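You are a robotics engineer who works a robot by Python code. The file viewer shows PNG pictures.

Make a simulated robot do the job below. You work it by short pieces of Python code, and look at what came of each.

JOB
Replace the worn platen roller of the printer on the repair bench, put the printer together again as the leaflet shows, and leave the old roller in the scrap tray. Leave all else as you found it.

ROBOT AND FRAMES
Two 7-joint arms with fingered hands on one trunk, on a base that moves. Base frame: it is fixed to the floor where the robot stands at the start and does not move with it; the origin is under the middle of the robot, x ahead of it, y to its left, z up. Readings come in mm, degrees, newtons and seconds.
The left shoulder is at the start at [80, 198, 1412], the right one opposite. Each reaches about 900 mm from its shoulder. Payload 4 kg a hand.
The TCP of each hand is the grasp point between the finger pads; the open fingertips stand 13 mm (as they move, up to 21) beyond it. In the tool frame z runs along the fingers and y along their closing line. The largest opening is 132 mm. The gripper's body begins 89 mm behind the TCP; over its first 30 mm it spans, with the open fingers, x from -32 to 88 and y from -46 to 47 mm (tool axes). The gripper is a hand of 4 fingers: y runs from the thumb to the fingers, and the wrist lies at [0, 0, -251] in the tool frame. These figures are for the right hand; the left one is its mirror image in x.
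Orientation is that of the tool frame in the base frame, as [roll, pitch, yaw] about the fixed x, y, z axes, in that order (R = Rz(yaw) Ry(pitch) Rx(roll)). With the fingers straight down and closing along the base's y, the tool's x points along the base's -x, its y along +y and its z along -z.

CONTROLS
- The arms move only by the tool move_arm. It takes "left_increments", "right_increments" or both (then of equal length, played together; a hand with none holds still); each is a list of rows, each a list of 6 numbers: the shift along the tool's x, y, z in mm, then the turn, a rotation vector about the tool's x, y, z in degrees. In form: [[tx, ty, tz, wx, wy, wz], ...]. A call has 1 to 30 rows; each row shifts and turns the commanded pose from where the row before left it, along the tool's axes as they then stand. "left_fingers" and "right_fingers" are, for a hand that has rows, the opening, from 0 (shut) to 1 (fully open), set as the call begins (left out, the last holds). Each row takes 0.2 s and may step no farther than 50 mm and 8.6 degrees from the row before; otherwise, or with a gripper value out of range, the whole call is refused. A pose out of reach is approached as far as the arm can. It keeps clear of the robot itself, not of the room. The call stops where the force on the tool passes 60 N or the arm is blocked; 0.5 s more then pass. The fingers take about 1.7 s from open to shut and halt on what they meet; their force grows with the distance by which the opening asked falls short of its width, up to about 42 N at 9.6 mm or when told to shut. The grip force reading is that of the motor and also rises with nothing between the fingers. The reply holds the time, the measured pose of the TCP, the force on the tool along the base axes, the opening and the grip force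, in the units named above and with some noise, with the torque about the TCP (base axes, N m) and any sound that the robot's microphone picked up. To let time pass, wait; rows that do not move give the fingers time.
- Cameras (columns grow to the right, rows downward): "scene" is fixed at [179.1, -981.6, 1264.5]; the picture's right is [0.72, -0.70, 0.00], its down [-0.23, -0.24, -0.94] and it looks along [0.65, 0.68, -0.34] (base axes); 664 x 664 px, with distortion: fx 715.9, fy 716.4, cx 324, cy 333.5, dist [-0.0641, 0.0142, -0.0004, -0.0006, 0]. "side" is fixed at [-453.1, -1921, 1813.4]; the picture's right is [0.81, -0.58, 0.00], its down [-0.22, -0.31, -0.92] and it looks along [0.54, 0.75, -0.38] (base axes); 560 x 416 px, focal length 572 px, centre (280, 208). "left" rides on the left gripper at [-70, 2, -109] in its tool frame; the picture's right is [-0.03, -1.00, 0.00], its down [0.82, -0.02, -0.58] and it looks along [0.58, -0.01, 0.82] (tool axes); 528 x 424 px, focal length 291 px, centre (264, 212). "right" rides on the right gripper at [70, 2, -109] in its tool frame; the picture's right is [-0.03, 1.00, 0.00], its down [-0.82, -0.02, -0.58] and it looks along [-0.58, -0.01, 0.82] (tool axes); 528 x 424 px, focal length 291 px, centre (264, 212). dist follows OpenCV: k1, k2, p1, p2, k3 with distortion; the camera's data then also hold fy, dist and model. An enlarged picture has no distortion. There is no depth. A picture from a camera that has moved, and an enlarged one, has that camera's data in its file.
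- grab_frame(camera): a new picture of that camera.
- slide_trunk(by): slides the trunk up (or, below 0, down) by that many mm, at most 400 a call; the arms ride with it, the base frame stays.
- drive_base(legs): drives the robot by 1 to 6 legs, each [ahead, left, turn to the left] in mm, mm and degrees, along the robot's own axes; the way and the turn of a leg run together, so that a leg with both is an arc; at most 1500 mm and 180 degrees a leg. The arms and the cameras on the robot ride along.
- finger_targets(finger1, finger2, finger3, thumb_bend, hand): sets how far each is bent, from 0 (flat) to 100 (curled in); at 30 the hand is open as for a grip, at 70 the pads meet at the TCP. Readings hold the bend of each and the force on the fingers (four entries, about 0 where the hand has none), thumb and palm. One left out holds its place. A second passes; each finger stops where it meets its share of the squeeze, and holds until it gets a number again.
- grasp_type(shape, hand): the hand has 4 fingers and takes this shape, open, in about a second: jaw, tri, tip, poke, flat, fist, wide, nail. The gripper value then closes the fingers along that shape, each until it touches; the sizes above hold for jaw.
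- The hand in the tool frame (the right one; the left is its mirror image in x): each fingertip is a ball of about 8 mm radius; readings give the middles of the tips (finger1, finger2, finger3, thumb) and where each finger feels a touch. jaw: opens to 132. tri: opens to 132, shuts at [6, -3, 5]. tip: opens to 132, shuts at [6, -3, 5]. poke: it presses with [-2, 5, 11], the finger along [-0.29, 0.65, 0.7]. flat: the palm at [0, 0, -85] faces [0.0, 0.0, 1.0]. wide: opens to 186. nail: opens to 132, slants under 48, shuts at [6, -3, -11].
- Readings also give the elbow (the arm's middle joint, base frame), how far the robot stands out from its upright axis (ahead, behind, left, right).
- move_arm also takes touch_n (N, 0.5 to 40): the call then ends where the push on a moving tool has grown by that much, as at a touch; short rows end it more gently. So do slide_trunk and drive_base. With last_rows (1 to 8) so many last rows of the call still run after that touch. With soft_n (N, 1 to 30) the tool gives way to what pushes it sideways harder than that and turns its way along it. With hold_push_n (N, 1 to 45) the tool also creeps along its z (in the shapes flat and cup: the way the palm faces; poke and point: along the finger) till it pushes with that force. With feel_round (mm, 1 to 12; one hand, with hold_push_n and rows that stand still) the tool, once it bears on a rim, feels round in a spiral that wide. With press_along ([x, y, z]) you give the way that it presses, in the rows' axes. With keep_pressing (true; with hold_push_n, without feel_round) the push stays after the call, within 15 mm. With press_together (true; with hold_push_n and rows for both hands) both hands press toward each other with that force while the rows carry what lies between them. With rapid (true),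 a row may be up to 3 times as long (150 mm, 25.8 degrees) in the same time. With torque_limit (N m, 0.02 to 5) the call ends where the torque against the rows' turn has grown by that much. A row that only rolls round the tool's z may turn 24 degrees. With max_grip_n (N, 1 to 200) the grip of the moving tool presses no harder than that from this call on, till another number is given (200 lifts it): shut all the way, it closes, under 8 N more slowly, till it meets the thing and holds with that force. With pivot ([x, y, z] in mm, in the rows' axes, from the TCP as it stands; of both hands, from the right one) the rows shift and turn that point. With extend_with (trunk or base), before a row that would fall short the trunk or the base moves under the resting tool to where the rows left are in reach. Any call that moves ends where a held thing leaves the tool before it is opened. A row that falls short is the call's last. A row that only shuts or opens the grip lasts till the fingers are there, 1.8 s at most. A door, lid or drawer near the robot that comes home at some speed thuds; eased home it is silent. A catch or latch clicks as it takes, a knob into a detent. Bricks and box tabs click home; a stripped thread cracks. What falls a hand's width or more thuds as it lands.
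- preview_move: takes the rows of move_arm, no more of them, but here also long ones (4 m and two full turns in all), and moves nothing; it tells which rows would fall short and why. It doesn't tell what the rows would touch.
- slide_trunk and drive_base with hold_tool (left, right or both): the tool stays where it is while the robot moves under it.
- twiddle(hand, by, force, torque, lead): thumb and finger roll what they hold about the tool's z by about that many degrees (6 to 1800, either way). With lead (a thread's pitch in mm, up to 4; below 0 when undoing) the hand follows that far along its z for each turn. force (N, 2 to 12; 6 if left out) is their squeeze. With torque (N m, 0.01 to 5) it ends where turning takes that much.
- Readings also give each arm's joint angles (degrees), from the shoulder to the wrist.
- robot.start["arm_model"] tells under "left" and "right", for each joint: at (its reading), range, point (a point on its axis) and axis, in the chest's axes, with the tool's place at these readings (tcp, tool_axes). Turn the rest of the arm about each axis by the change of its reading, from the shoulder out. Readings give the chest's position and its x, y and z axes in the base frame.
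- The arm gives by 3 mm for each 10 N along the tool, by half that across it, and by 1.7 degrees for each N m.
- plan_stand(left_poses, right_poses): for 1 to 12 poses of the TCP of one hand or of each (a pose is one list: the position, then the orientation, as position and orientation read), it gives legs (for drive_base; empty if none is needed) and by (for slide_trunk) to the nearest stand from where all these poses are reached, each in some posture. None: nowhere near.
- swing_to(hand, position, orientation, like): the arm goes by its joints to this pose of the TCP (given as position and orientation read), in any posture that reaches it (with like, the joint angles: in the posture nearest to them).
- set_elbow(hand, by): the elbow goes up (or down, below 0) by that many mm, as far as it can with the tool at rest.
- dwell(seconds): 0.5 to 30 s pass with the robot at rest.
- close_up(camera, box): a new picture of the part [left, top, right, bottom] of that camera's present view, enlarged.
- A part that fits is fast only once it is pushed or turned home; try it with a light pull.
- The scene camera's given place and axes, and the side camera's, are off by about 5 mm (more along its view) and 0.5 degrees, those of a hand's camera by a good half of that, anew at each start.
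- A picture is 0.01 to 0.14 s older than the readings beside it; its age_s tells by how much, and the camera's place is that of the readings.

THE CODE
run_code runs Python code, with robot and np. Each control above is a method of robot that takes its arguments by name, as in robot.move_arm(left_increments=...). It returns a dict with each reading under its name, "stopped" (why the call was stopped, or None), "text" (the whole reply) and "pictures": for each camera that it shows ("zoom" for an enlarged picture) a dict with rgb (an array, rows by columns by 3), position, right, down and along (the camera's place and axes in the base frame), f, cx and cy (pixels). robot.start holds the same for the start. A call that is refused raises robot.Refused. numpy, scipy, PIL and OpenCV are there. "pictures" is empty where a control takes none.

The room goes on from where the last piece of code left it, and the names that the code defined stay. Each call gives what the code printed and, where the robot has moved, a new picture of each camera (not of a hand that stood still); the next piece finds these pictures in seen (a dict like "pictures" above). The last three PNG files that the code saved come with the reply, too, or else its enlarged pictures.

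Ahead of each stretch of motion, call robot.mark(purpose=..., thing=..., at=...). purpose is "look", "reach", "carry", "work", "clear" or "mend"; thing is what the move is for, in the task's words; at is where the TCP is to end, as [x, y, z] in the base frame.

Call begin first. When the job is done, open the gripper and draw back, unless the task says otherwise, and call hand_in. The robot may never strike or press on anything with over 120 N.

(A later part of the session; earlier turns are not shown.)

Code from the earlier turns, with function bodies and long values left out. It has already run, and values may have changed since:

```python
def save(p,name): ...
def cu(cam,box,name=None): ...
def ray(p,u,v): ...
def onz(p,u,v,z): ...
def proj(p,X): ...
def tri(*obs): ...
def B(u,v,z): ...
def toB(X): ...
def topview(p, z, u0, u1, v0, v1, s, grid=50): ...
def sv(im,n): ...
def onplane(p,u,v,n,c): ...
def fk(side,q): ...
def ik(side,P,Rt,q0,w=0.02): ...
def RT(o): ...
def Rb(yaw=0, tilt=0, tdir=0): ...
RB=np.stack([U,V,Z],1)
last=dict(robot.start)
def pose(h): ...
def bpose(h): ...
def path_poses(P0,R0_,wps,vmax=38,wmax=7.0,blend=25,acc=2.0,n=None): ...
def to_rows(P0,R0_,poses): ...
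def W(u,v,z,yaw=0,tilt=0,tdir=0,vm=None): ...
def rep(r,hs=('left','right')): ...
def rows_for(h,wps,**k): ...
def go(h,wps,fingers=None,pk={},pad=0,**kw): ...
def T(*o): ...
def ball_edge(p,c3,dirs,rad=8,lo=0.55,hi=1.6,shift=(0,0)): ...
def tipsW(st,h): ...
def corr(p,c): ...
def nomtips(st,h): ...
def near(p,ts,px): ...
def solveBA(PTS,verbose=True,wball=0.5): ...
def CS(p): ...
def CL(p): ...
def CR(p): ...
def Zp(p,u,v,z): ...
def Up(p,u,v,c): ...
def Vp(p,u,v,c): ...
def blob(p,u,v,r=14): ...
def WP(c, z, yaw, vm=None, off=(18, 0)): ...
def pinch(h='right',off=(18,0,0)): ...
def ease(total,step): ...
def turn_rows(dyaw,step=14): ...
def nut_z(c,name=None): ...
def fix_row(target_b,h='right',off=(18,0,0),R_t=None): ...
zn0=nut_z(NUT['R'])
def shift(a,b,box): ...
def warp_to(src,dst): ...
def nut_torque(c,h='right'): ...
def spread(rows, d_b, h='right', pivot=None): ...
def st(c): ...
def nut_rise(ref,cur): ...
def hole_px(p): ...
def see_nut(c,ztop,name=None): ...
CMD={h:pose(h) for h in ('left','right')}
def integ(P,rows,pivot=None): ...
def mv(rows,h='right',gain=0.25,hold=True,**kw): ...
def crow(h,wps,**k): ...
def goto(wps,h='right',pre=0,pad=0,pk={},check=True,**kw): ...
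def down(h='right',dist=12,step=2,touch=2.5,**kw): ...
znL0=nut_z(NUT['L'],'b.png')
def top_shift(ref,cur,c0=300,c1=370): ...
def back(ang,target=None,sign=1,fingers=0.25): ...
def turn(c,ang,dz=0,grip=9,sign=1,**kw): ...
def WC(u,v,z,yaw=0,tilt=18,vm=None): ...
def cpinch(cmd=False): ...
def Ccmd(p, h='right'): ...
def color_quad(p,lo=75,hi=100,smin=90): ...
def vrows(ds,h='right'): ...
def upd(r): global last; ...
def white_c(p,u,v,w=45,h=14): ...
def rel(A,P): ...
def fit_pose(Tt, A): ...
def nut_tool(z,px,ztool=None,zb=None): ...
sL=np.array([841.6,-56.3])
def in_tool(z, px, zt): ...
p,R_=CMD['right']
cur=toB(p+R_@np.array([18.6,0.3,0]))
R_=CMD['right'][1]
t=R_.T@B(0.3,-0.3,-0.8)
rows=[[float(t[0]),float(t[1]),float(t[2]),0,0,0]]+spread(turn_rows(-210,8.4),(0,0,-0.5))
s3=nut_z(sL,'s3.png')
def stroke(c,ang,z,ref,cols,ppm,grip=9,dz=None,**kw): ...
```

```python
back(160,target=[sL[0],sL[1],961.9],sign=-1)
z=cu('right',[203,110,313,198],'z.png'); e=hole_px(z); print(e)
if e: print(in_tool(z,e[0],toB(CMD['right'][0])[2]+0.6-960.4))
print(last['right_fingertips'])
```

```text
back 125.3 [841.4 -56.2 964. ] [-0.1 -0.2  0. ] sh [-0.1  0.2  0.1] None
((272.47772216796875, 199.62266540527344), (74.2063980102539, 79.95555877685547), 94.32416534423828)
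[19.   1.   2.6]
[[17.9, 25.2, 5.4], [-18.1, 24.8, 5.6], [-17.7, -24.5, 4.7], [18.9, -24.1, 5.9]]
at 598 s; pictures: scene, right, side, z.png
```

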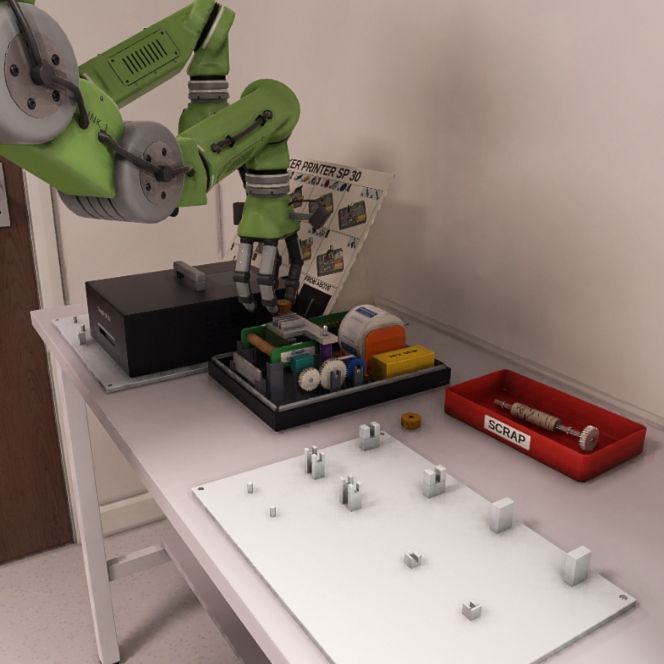

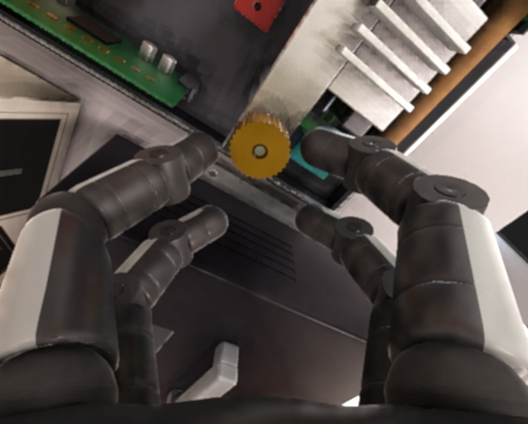

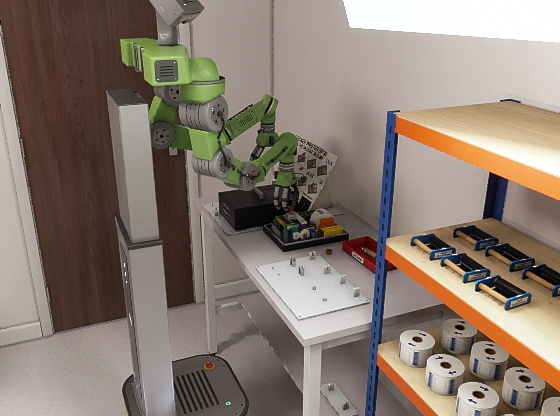

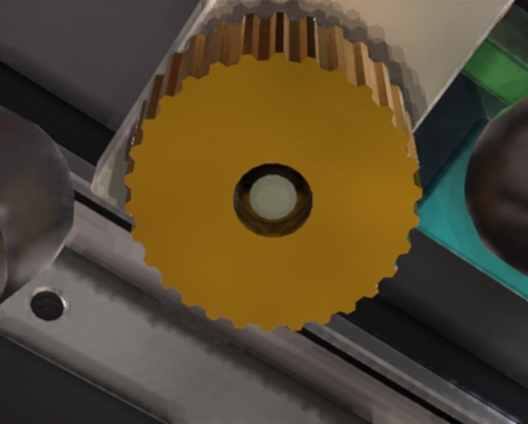

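```python
r=mv([[0.7,0.8,0,0,0,0]]+[[0]*6]*4,right_fingers=0.0,max_grip_n=22); st(sL)
rows=[[0,0,0.012,0,0,5.5]]*29
r=mv(rows,pivot=[18.2,0.1,0],torque_limit=0.26,hold=False); st(sL); print(r['stopped'])
s=nut_z(sL,'s.png'); print(top_shift(znL0,s,392,420)/7.4); z=cu('right',[203,110,313,198],'z.png')
```

```text
yaw 125.3 pinch [841.5 -56.9 963.1] F [ 0.  -0.5 -0.1] Tq 0.025 ff [0.2, 0.0, 0.1, 0.0, 0.1, 0.0] w 14.0 tips [18.3, 19.6, 5.5] [18.5, -19.7, 6.2] None []
yaw -33.8 pinch [841.6 -55.9 962. ] F [ 0.4  3.2 -0.6] Tq 0.301 ff [24.2, 0.1, 0.1, 0.0, 21.6, 0.0] w 13.4 tips [18.0, 17.2, 4.4] [18.4, -17.0, 4.1] None []
None
0.06756756756756756
at 607 s; pictures: scene, right, side, s.png, z.png
```

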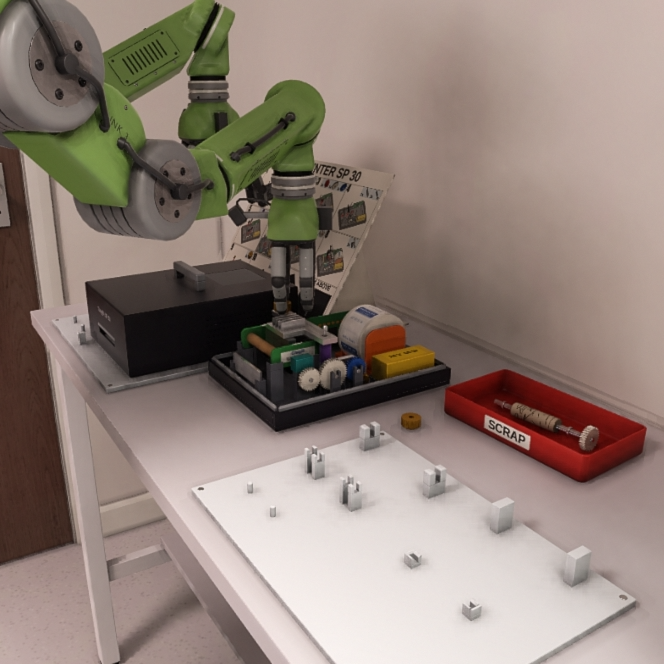

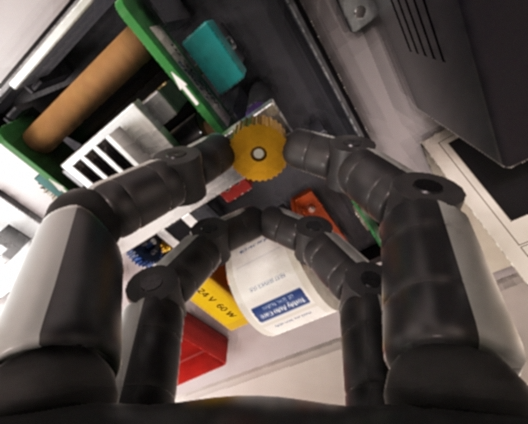

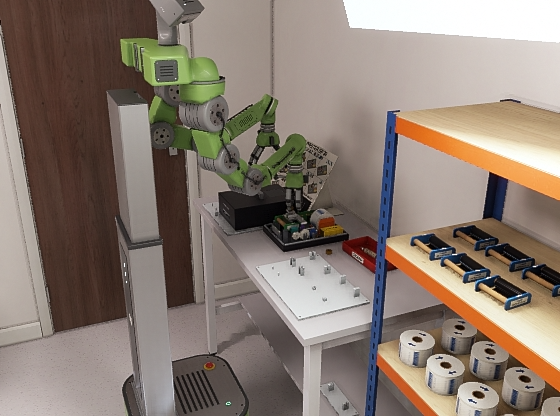

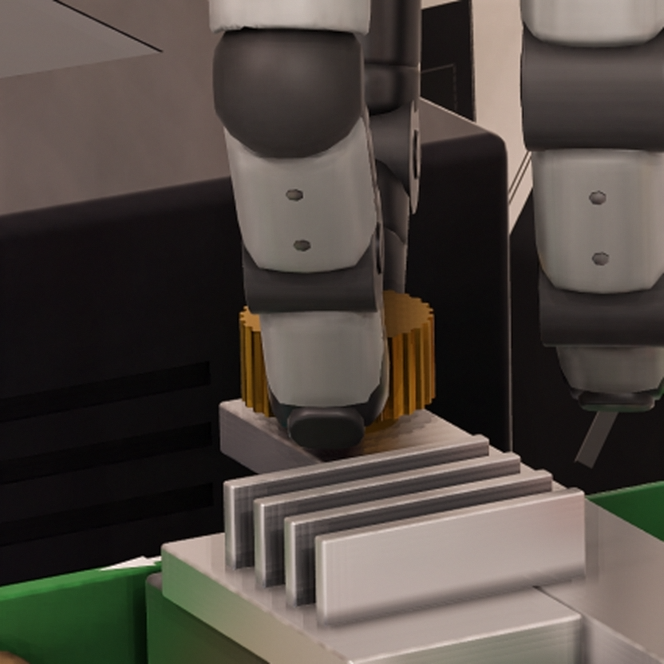

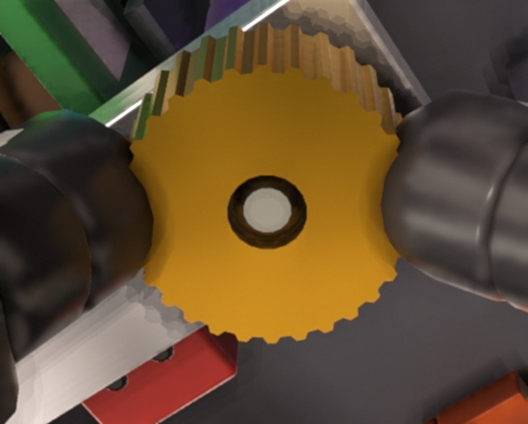

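```python
robot.mark(purpose='clear',thing='left thumb nut',at=WP(sL,1000,-34)[0].tolist())
r=mv([[0]*6]*2+vrows([3,8,12]),right_fingers=0.27,max_grip_n=200)
cRn=np.array([895.3,-289.6])
w=WP(cRn,895,90,vm=150)
robot.mark(purpose='reach',thing='right thumb nut',at=WP(cRn,865.5,90)[0].tolist())
r=goto([WP((845,-70),1015,-25),WP((880,-240),1015,65),WP(cRn,950,90),w],'right',right_fingers=0.3)
z=cu('right',[203,80,313,168],'z.png'); s=nut_z(sL,'s.png'); print(top_shift(znL0,s,392,420)/7.4)
```

```text
right [896.65, -271.18, 895.6] yaw 89.7 z [0.0, 0.002, -1.0] F(b) [-0.3  0.  -0.2] M [0.0, 0.0, 0.02] w 39.0 gf 0.0 ff [0.0, 0.0, 0.1, 0.1, 0.0, 0.1] q [-5.5, 6.9, 34.5, 53.6, 141.1, 116.7, -33.2]
t 614.9 stopped: None | left joints allow a turn about the tool's z of: [100.0, -250.0] / right joints allow a turn about the tool's z of: [210.0, -140.0] / stops so far: 1 | chest [319.1, -194.8, 1425.2]
   cmd [ 895.6 -271.5  895.2] rows 21
0.08243243243243242
at 615 s; pictures: scene, right, side, z.png, s.png
```

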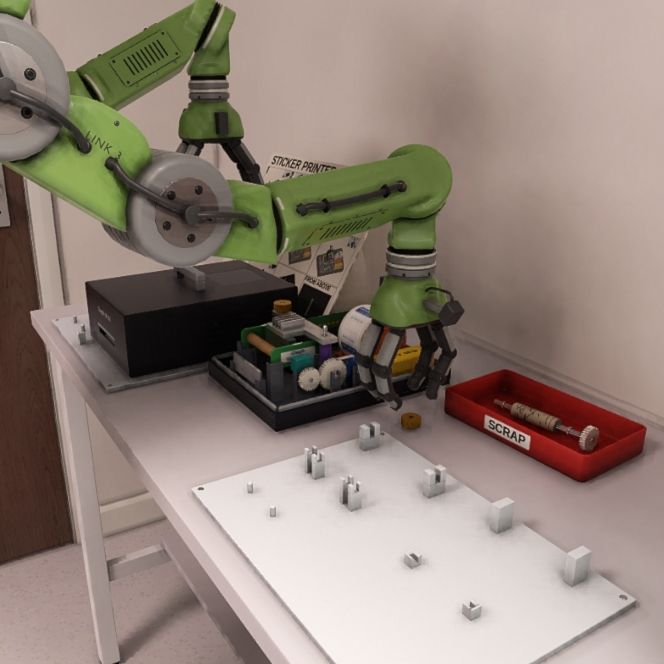

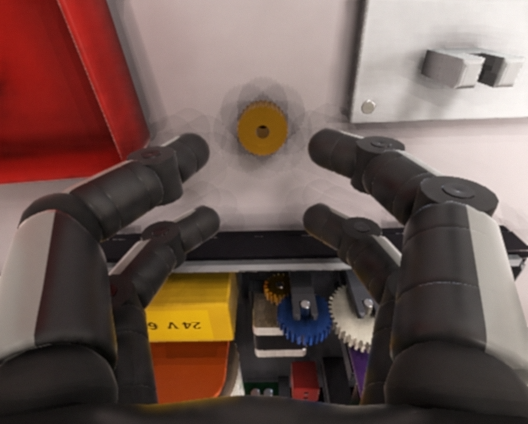

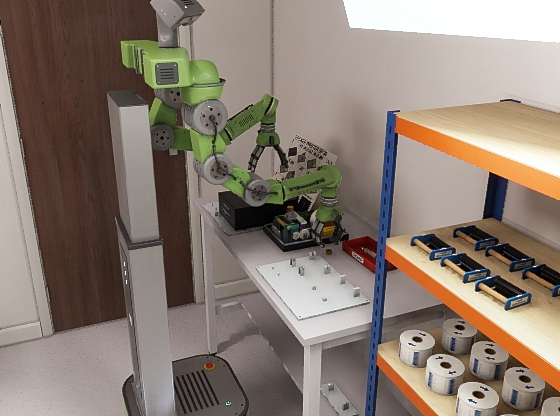

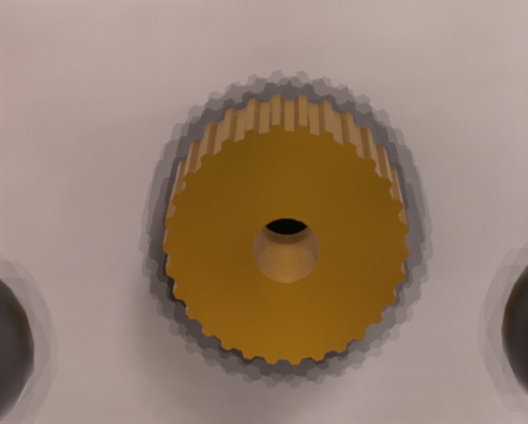

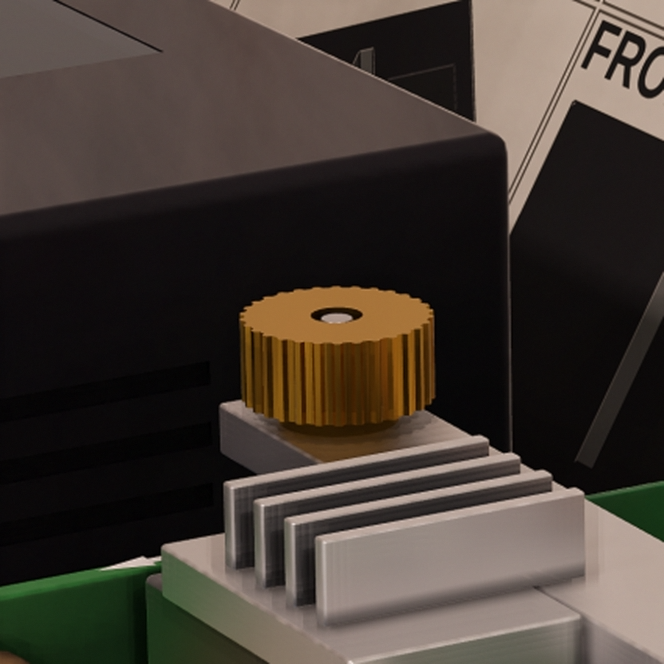

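```python
t=in_tool(z,(286,250),31.3); print(t)
sR0=nut_z([842.8,-172.6],'sR0.png')
dx,dy=t[0]-18,t[1]-0.0
rows=[[dx*0.6,dy*0.6,14,0,0,0],[dx*0.4,dy*0.4,11,0,0,0],[0,0,5,0,0,0]]
r=mv([[float(x) for x in row] for row in rows],right_fingers=0.26); rep(r,('right',))
z=cu('right',[203,110,313,198],'z.png')
```

```text
[16.8  1.5 31.3]
right [895.41, -272.99, 865.0] yaw 89.7 z [-0.002, 0.002, -1.0] F(b) [0.6 0.5 0.5] M [0.02, 0.0, 0.0] w 32.2 gf 0.0 ff [0.0, 0.0, 0.0, 0.1, 0.1, 0.0] q [-5.6, 8.6, 29.9, 53.4, 143.5, 112.2, -30.7]
t 615.8 stopped: None | left joints allow a turn about the tool's z of: [100.0, -250.0] / right joints allow a turn about the tool's z of: [200.0, -140.0] / stops so far: 1 | chest [319.6, -194.3, 1419.5]
at 616 s; pictures: scene, right, side, sR0.png, z.png
```

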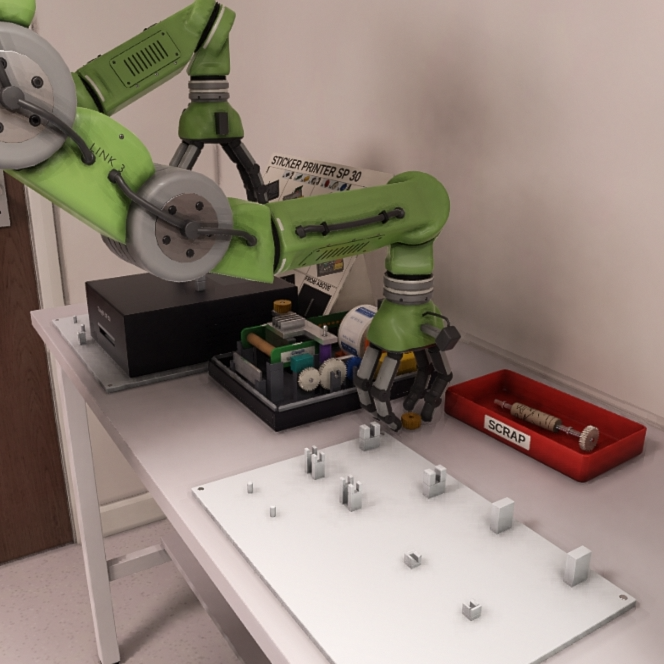

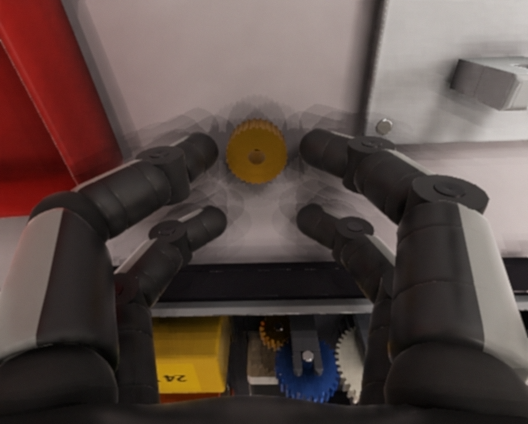

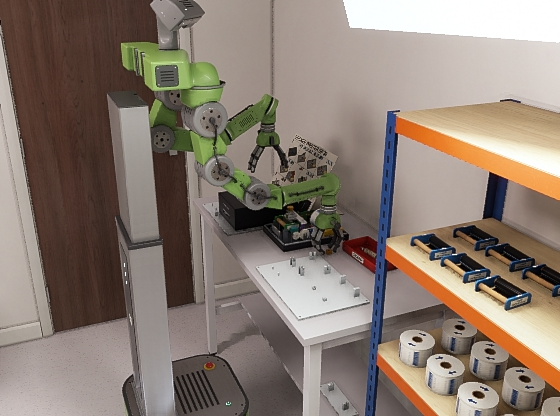

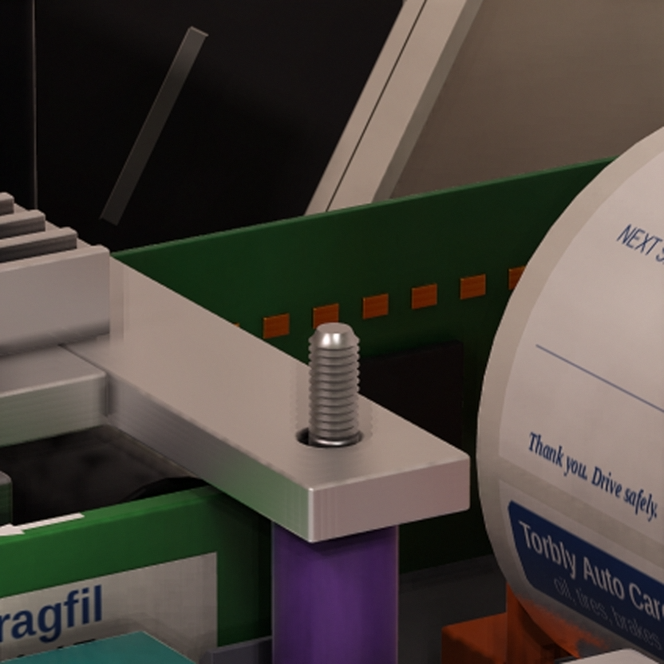

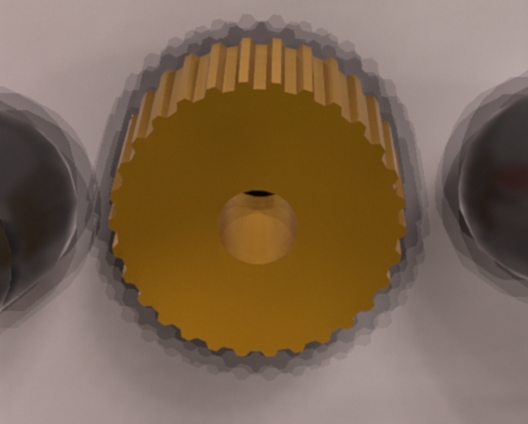

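```python
r=mv([[0]*6]*5,right_fingers=0.0,max_grip_n=9); print(last['right_finger forces'],last['right_fingertips'])
print('stud',Zp(CS(sR0),334,329,960))
sR=np.array([841.0,-172.7])
w=WP(sR,981,38,vm=90)
robot.mark(purpose='carry',thing='right thumb nut',at=WP(sR,965,38)[0].tolist())
p0=pinch()
if min(last['right_finger forces'][0],last['right_finger forces'][4])>1.0:
    r=goto([WP(p0[:2],905,90,vm=120),WP((872,-255),1000,65),WP(sR,1005,38),w],'right'); print(pinch())
z=cu('right',[203,110,313,198],'z.png'); sR1=nut_z([842.8,-172.6],'s1.png')
```

```text
[6.2, 0.0, 0.1, 0.1, 6.6, 0.0] [[18.4, 18.6, 4.9], [-18.1, 5.7, 4.0], [-17.8, -4.6, 5.1], [18.9, -15.7, 4.8]]
stud [ 841.1 -173.6  960. ]
right [855.28, -160.79, 982.2] yaw 38.2 z [-0.002, 0.005, -1.0] F(b) [ 0.1 -0.4 -1.6] M [-0.02, -0.0, 0.0] w 12.0 gf 3.9 ff [3.3, 0.1, 0.0, 0.0, 3.3, 0.1] q [-20.3, 4.4, 38.8, 69.8, 119.7, 148.4, 11.8]
t 620.6 stopped: None | left joints allow a turn about the tool's z of: [100.0, -250.0] / right joints allow a turn about the tool's z of: [170.0, -200.0] / stops so far: 1 | chest [320.1, -193.5, 1413.7]
   cmd [ 855.2 -161.4  981.3] rows 11
[ 841.1 -171.9  982.2]
at 621 s; pictures: scene, right, side, z.png, s1.png
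```

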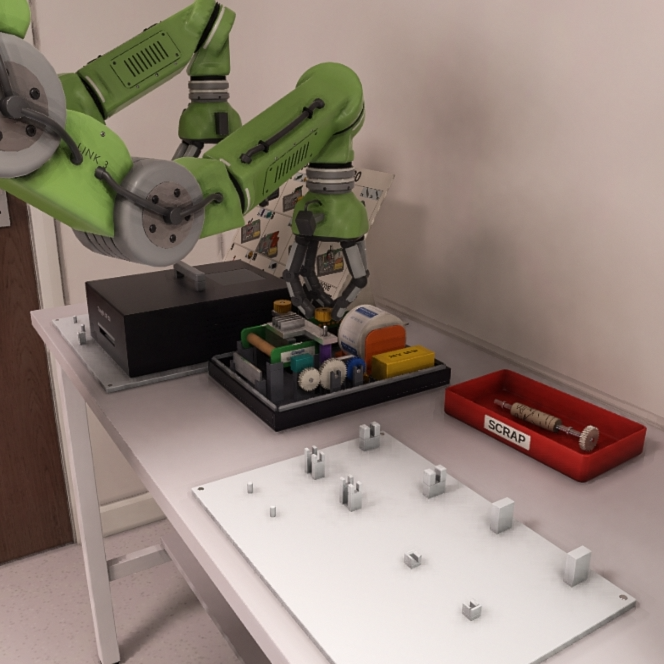

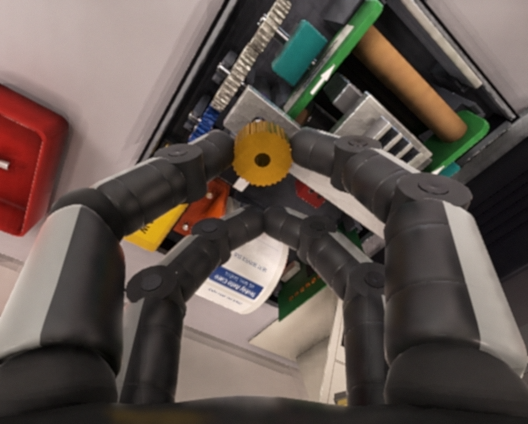

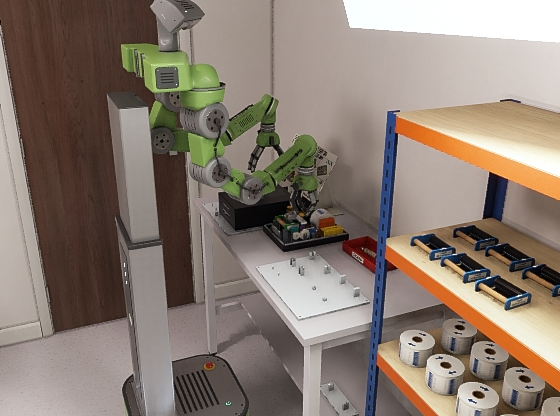

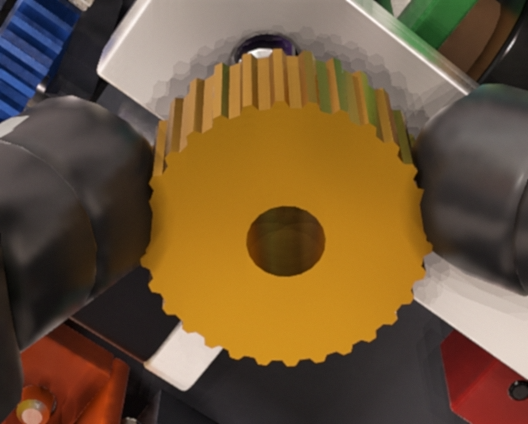

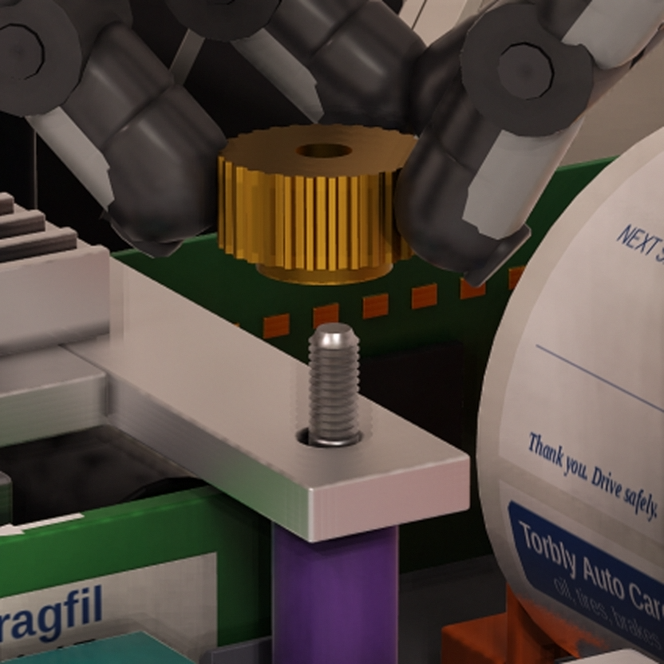

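```python
print('tri top',T((CS(sR1),325,150),(CR(z),286,241)))
for zz in (979.5,980.5,981.5,982.5): print(zz,'scene',Zp(CS(sR1),325,150,zz),'hand',Zp(CR(z),286,241,zz), 'dia',np.linalg.norm(Zp(CR(z),141,260,zz)-Zp(CR(z),432,222,zz)).round(2))
print('bar hole rim hand',Zp(CR(z),265,32,946), 'bar corner',Zp(CR(z),98,73,946))
print('scene bar corner (front,right)',Zp(CS(sR1),311,489,946),'back right',Zp(CS(sR1),470,455,946),'hole',Zp(CS(sR1),329,438,946))
print('collar bottom front',Zp(CS(sR1),325,285,967))
zz_=cu('scene',[313,300,337,324],'zz.png'); z_=cu('right',[238,105,288,145],'z_.png')
```

```text
tri top (array([ 841.5, -169.5,  980.6]), [0.8, 0.8])
979.5 scene [ 844.3 -166.4  979.5] hand [ 841.2 -168.9  979.5] dia 25.08
980.5 scene [ 842.7 -169.1  980.5] hand [ 840.8 -169.2  980.5] dia 24.85
981.5 scene [ 841.1 -171.7  981.5] hand [ 840.4 -169.4  981.5] dia 24.62
982.5 scene [ 839.4 -174.4  982.5] hand [ 840.  -169.7  982.5] dia 24.39
bar hole rim hand [ 836.7 -174.9  946. ] bar corner [ 850.4 -186.3  946. ]
scene bar corner (front,right) [ 830.4 -186.   946. ] back right [ 852.2 -186.   946. ] hole [ 841.2 -172.3  946. ]
collar bottom front [ 837.8 -177.   967. ]
at 621 s; pictures: zz.png, z_.png
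```

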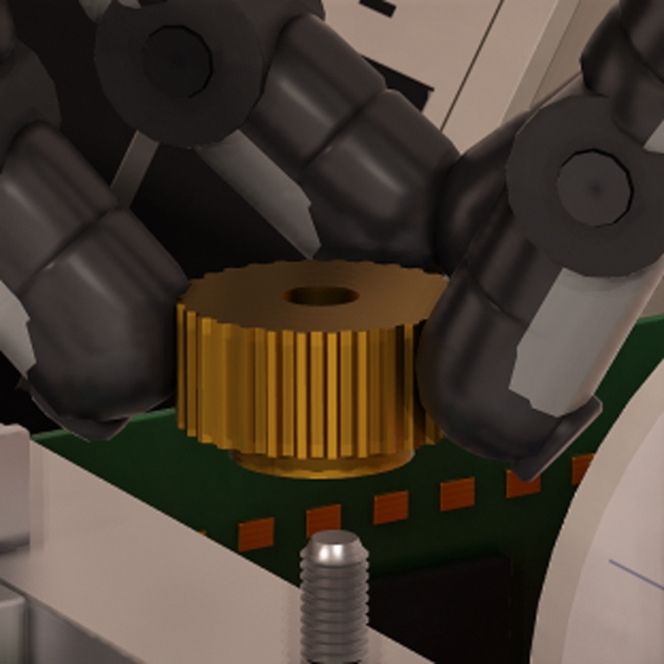

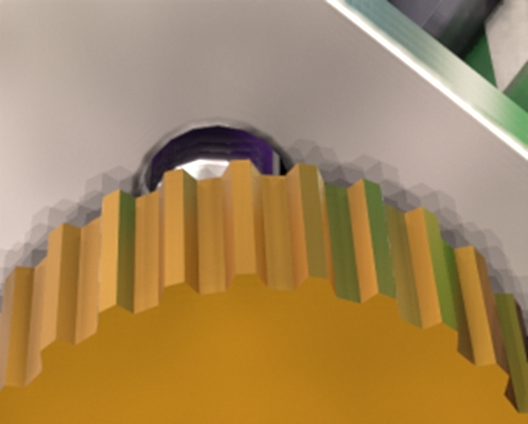

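```python
R_=CMD['right'][1]
ds=[(-0.5,-3.1,-2.5),(0,0,-2),(0,0,-2),(-0.1,-0.1,-2),(-0.15,-0.1,-2),(-0.15,-0.1,-2),(-0.1,-0.1,-1.5),(0,0,-1.5),(0,0,-1.5),(0,0,-1.0)]
rows=[list(map(float,R_.T@B(*d)))+[0,0,0] for d in ds]
r=mv(rows,touch_n=2.5,hold=False); rep(r,('right',)); print(pinch(),toB(CMD['right'][0]))
z=cu('right',[203,110,313,198],'z.png'); s2=nut_z([842.8,-172.6],'s2.png'); print(top_shift(zn0,s2)/8.1)
```

```text
right [853.53, -164.96, 965.6] yaw 38.2 z [-0.002, 0.003, -1.0] F(b) [ 0.2 -0.5 -0.6] M [-0.03, 0.03, 0.07] w 12.7 gf 5.1 ff [4.5, 0.1, 0.0, 0.0, 5.6, 0.0] q [-20.0, 4.6, 35.3, 71.3, 122.8, 144.5, 14.5]
t 623.3 stopped: stopped in row 10 (right hand): the force on the tool changed by as much as was asked; the commanded pose now lies on the row's line, as far along as the tool got | right joints allow a turn about the tool's z of: [170.0, -200.0] / stops so far: 1 / stopped in row 10 (right hand): the force on the tool changed by as much as was asked; the commanded pose now lies on the row's line, as far along as the tool got | chest [320.3, -193.7, 1413.7]
[ 839.4 -176.1  965.6] [ 853.5 -165.   965.6]
3.5765432098765433
at 623 s; pictures: scene, right, side, z.png, s2.png
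```

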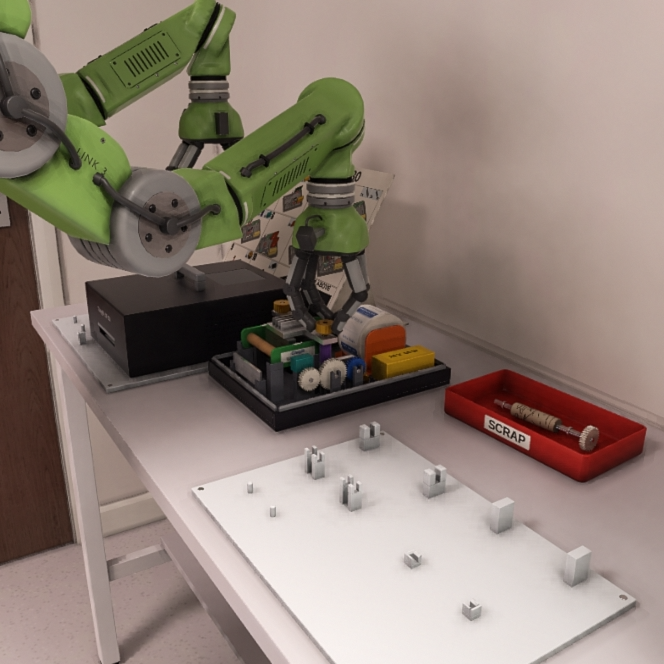

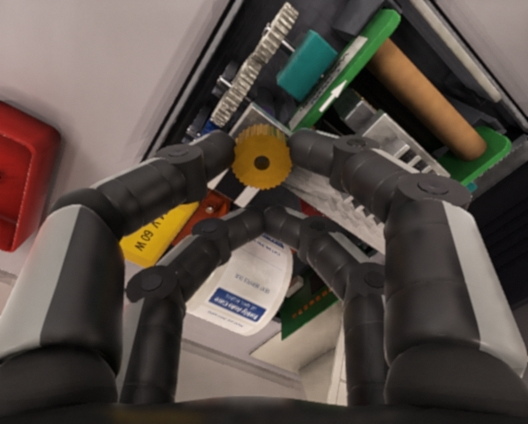

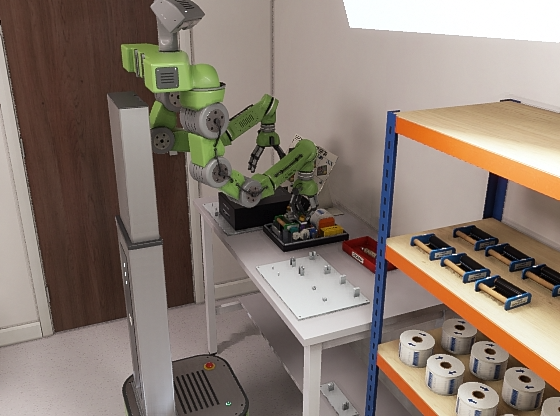

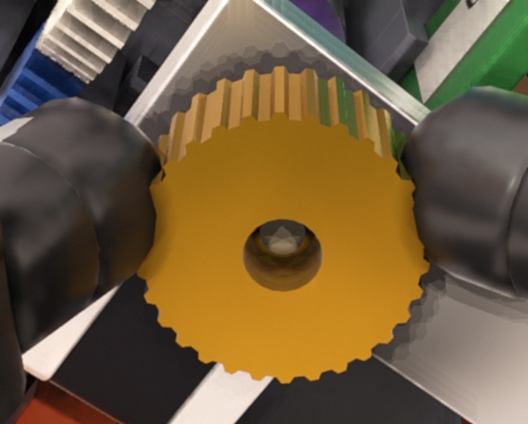

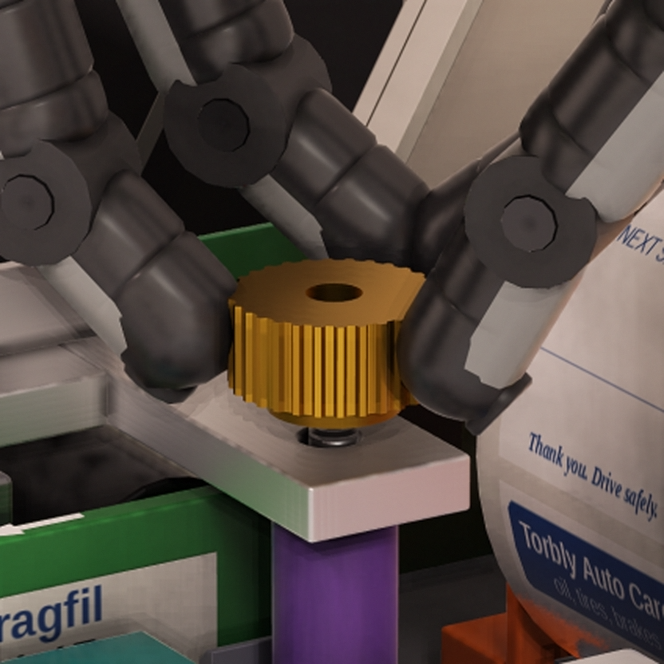

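```python
t=in_tool(z,(283,255),965.3-963.9); print(t)
robot.mark(purpose='work',thing='right thumb nut',at=WP(sR,963.5,-97)[0].tolist())
r=mv([[0]*6,[float(t[0]-18),float(t[1]-0.1),1.3,0,0,0],[0]*6],right_fingers=0.23)
z=cu('right',[203,110,313,198],'z.png'); e=hole_px(z); print(e, pinch(), toB(CMD['right'][0]+CMD['right'][1]@np.array([18,0,0.])))
s2=nut_z([842.8,-172.6],'s2.png'); print(top_shift(zn0,s2)/8.1)
```

```text
[14.6  1.6  1.4]
((266.1038818359375, 219.5350341796875), (61.39927673339844, 81.03218078613281), 92.81295776367188) [ 840.6 -171.5  964.2] [ 841.  -172.5  964.3]
3.6506172839506177
at 625 s; pictures: scene, right, side, z.png, s2.png
```

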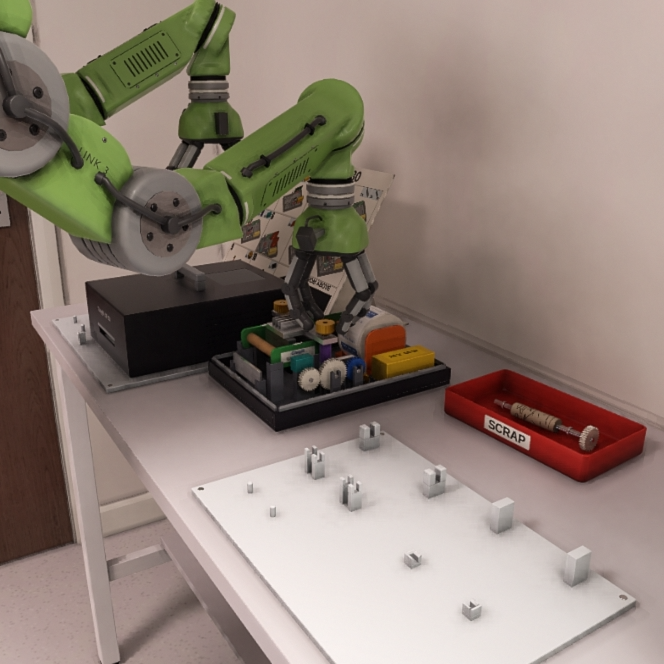

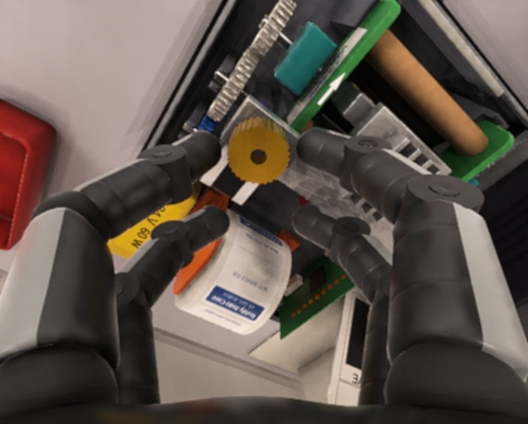

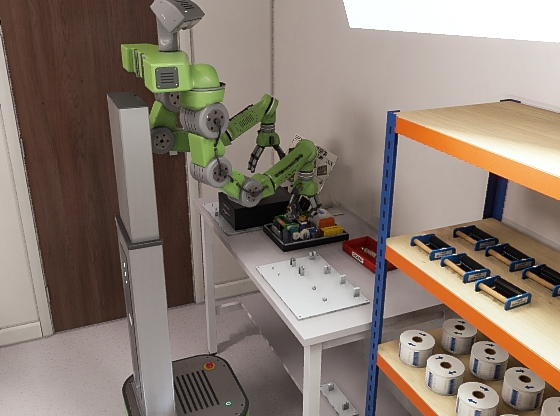

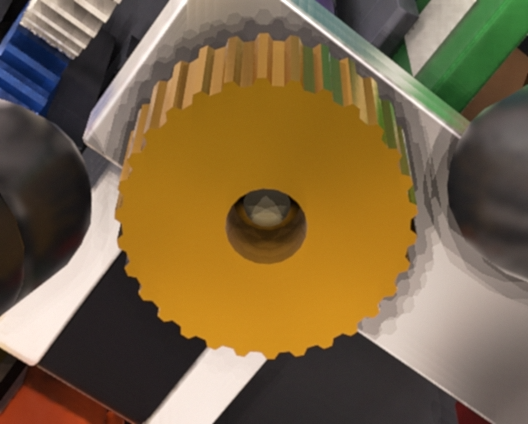

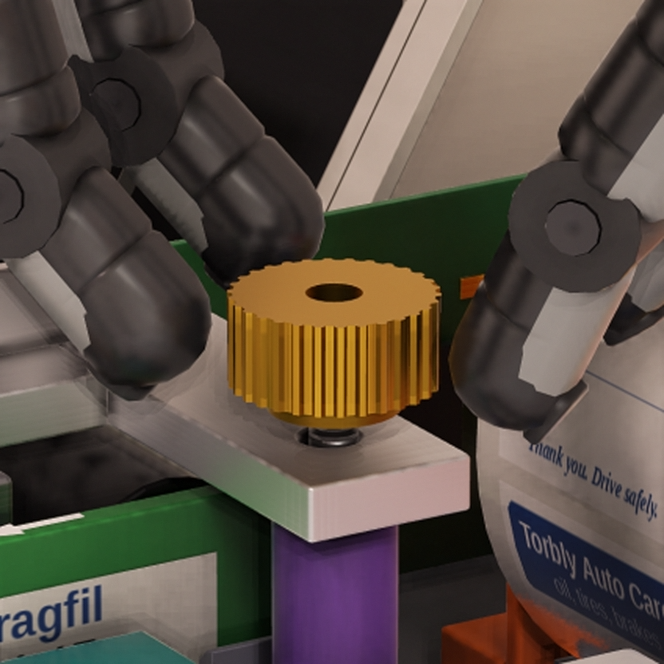

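```python
sR=np.array([841.1,-172.4]); cRv=[842.8,-172.6]
r=mv([[0]*6]*4+spread(turn_rows(-135,8.4),(0,0,-0.9)),right_fingers=0.0,max_grip_n=9,pivot=[18,0,0]); st(sR)
s=nut_z(cRv,'s0.png'); print(top_shift(zn0,s)/8.1, top_shift(zn0,s,310,360)/8.1)
def strokeR(zt,ang=135,grip=9,**kw):
    back(ang,target=[sR[0],sR[1],zt],sign=-1)
    r=turn(sR,ang,dz=-(0.8*ang/360),grip=grip,sign=-1,**kw)
    s=nut_z(cRv,'s.png'); h=top_shift(zn0,s)/8.1; print('   height',round(h,2)); return r,h
r,h=strokeR(963.6)
z=cu('right',[203,110,313,198],'z.png')
```

```text
yaw -97.0 pinch [ 840.7 -173.3  964.6] F [1.1 2.2 0. ] Tq 0.004 ff [8.9, 0.0, 0.0, 0.0, 6.7, 0.0] w 13.0 tips [17.8, 17.0, 4.7] [18.5, -17.0, 5.7] None []
5.756790123456791 5.185185185185185
   back 38.1 [ 840.5 -172.9  963.6] [ 0.6 -0.3  0.3] sh [ 0.2  0.3 -0.1] None
yaw -96.6 pinch [ 840.9 -172.6  963.8] F [ 1.8 -0.1 -0.8] Tq 0.032 ff [8.8, 0.0, 0.0, 0.0, 7.1, 0.0] w 14.3 tips [18.7, 16.7, 4.6] [17.8, -18.0, 5.1] None []
   height 6.42
at 639 s; pictures: scene, right, side, s0.png, s.png, z.png
```

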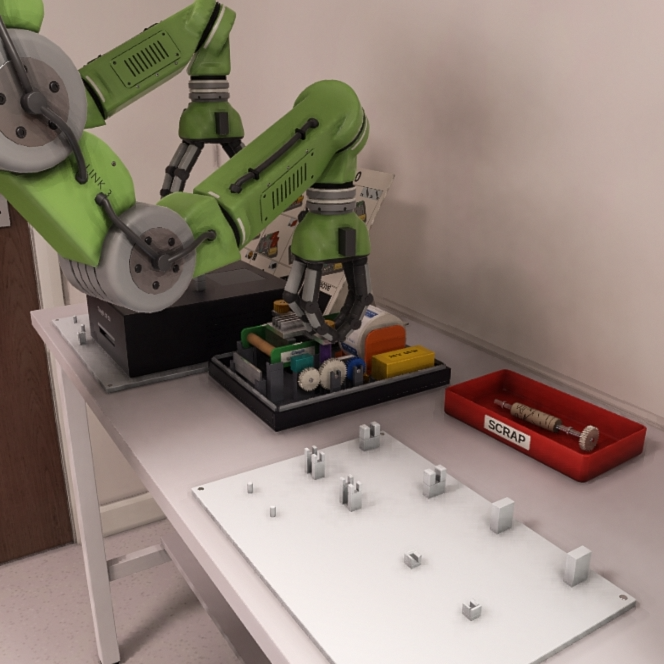

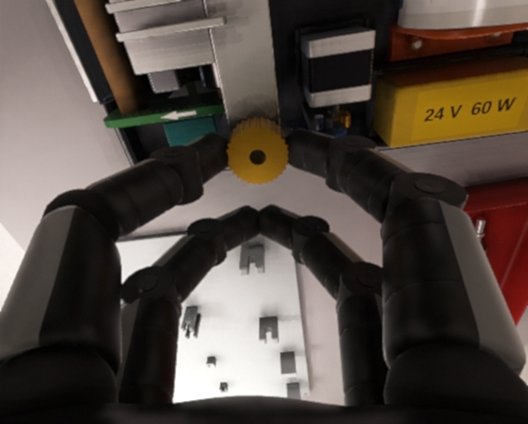

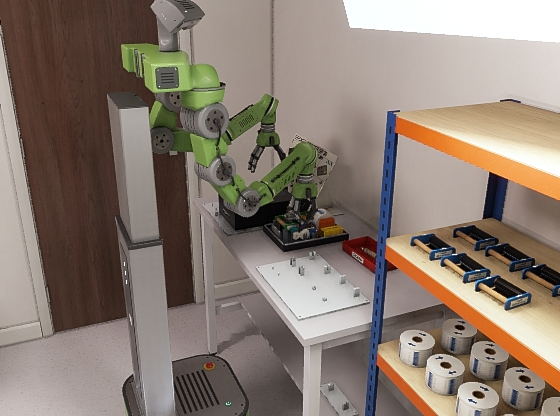

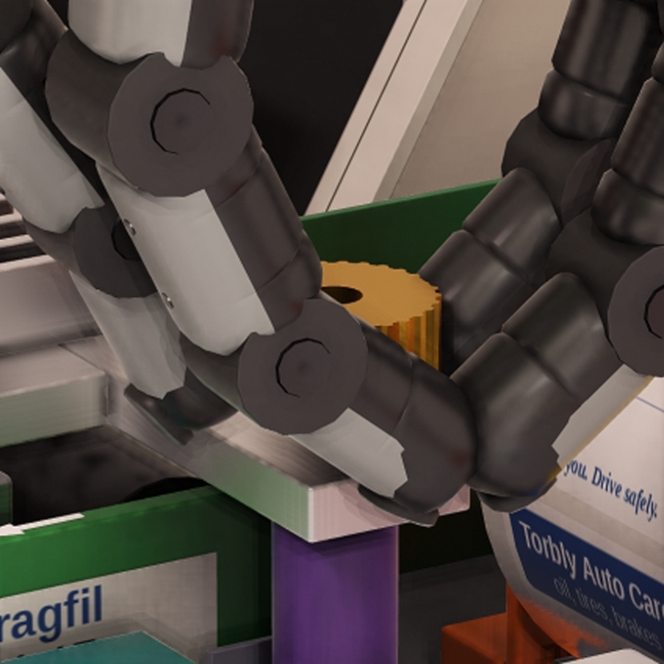

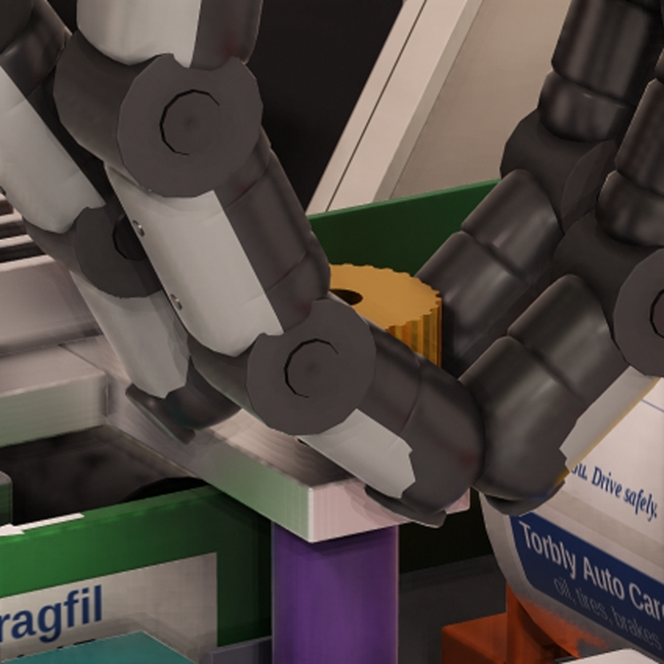

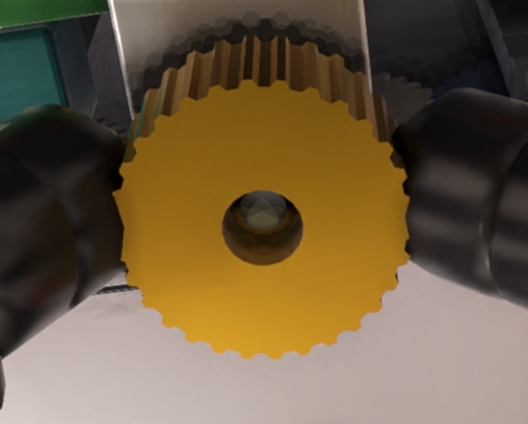

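```python
from PIL import Image
s0=dict(rgb=np.array(Image.open('s0.png').convert('RGB')))
for p in (s2,s0,s): print(round(top_shift(zn0,p,345,400)/8.1,2), round(top_shift(s2,p,345,400)/8.1,2))
save(zn0,'ref.png')
```

```text
3.51 0.0
3.18 -0.33
3.18 -0.33
at 639 s; pictures: ref.png
```

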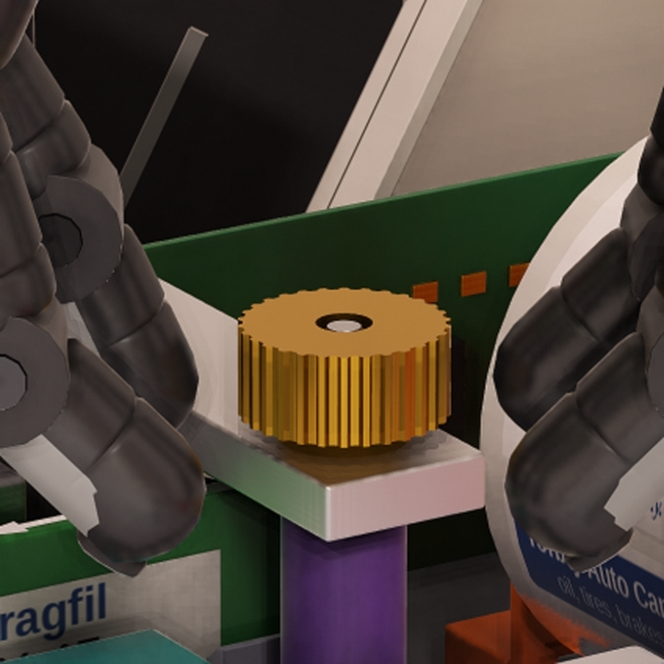

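```python
s1_=dict(rgb=np.array(Image.open('s.png').convert('RGB')))
print(round(top_shift(s2,s1_,345,400)/8.1,2))
s_start=s2
def strokeR(zt,ang=135,grip=9,**kw):
    back(ang,target=[sR[0],sR[1],zt],sign=-1)
    r=turn(sR,ang,dz=-(0.8*ang/360),grip=grip,sign=-1,**kw)
    s=nut_z(cRv,'s.png'); h=top_shift(s_start,s,350,400)/8.1; print('   sunk',round(h,2)); return r,h
```

```text
-0.67
at 639 s; pictures: none, as the robot has not moved
```

```python
def cyaw():
    R_=RB.T@CMD['right'][1]; return np.degrees(np.arctan2(-R_[0,1],R_[1,1]))
print(cyaw())
def strokeR(zt,ang=140,grip=9,**kw):
    back(38-cyaw(),target=[sR[0],sR[1],zt],sign=-1)
    r=turn(sR,ang,dz=-(0.8*ang/360),grip=grip,sign=-1,**kw)
    s=nut_z(cRv,'s.png'); h=top_shift(s_start,s,355,400)/8.1; print('   sunk',round(h,2)); return r,h
if abs(cyaw()+97)<2:
  for zt in (963.4,963.1,962.8,962.5,962.3):
    r,h=strokeR(zt)
    if r['stopped'] or np.linalg.norm(last['right_wrist_force'])>9: break
z=cu('right',[203,110,313,198],'z.png')
```

```text
-96.79026122379766
   back 38.1 [ 840.1 -173.4  962.9] [ 0.2 -0.3 -0.4] sh [ 0.2  0.1 -0. ] None
yaw -102.3 pinch [ 841.4 -171.9  963.8] F [1.3 1.3 0.1] Tq 0.037 ff [8.1, 0.0, 0.0, 0.1, 6.5, 0.0] w 14.0 tips [18.0, 18.2, 4.4] [18.5, -17.5, 5.2] None []
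   sunk -1.0
   back 38.0 [ 839.8 -171.6  964.5] [-0.4  0.2  0.2] sh [ 0.1  0.1 -0.1] None
yaw -102.3 pinch [ 838.3 -172.   962. ] F [ 2.7  2.  -0.7] Tq 0.034 ff [8.2, 0.1, 0.1, 0.1, 5.9, 0.1] w 14.9 tips [18.3, 18.4, 3.4] [19.6, -17.6, 4.8] None []
   sunk -1.26
   back 37.9 [ 840.6 -172.5  964.8] [ 0.3 -0.1  0. ] sh [ 0.3 -0.2 -0.3] None
yaw -102.0 pinch [ 841.8 -173.3  963.2] F [1.5 1.2 0. ] Tq 0.033 ff [8.3, 0.1, 0.0, 0.1, 6.4, 0.0] w 14.8 tips [18.7, 17.2, 5.5] [18.4, -17.4, 4.5] None []
   sunk -1.6
   back 38.2 [ 841.3 -171.9  965.1] [-0.5  0.3  0.4] sh [-0.1  0.2 -0.5] None
yaw -102.5 pinch [ 841.4 -172.7  964.6] F [ 2.1  3.  -0.8] Tq 0.047 ff [8.2, 0.0, 0.0, 0.1, 7.3, 0.0] w 13.4 tips [17.9, 17.9, 4.7] [19.3, -17.4, 5.0] None []
   sunk -1.85
   back 37.9 [ 840.6 -172.5  964.2] [-0.  -0.9 -0.5] sh [-0.1 -0.1 -0.5] None
yaw -102.2 pinch [ 841.7 -171.9  962.5] F [ 2.6  0.7 -0.2] Tq 0.043 ff [9.6, 0.0, 0.1, 0.0, 6.9, 0.1] w 14.6 tips [17.1, 17.2, 6.0] [18.9, -17.9, 4.3] None []
   sunk -2.22
at 682 s; pictures: scene, right, side, s.png, z.png
```

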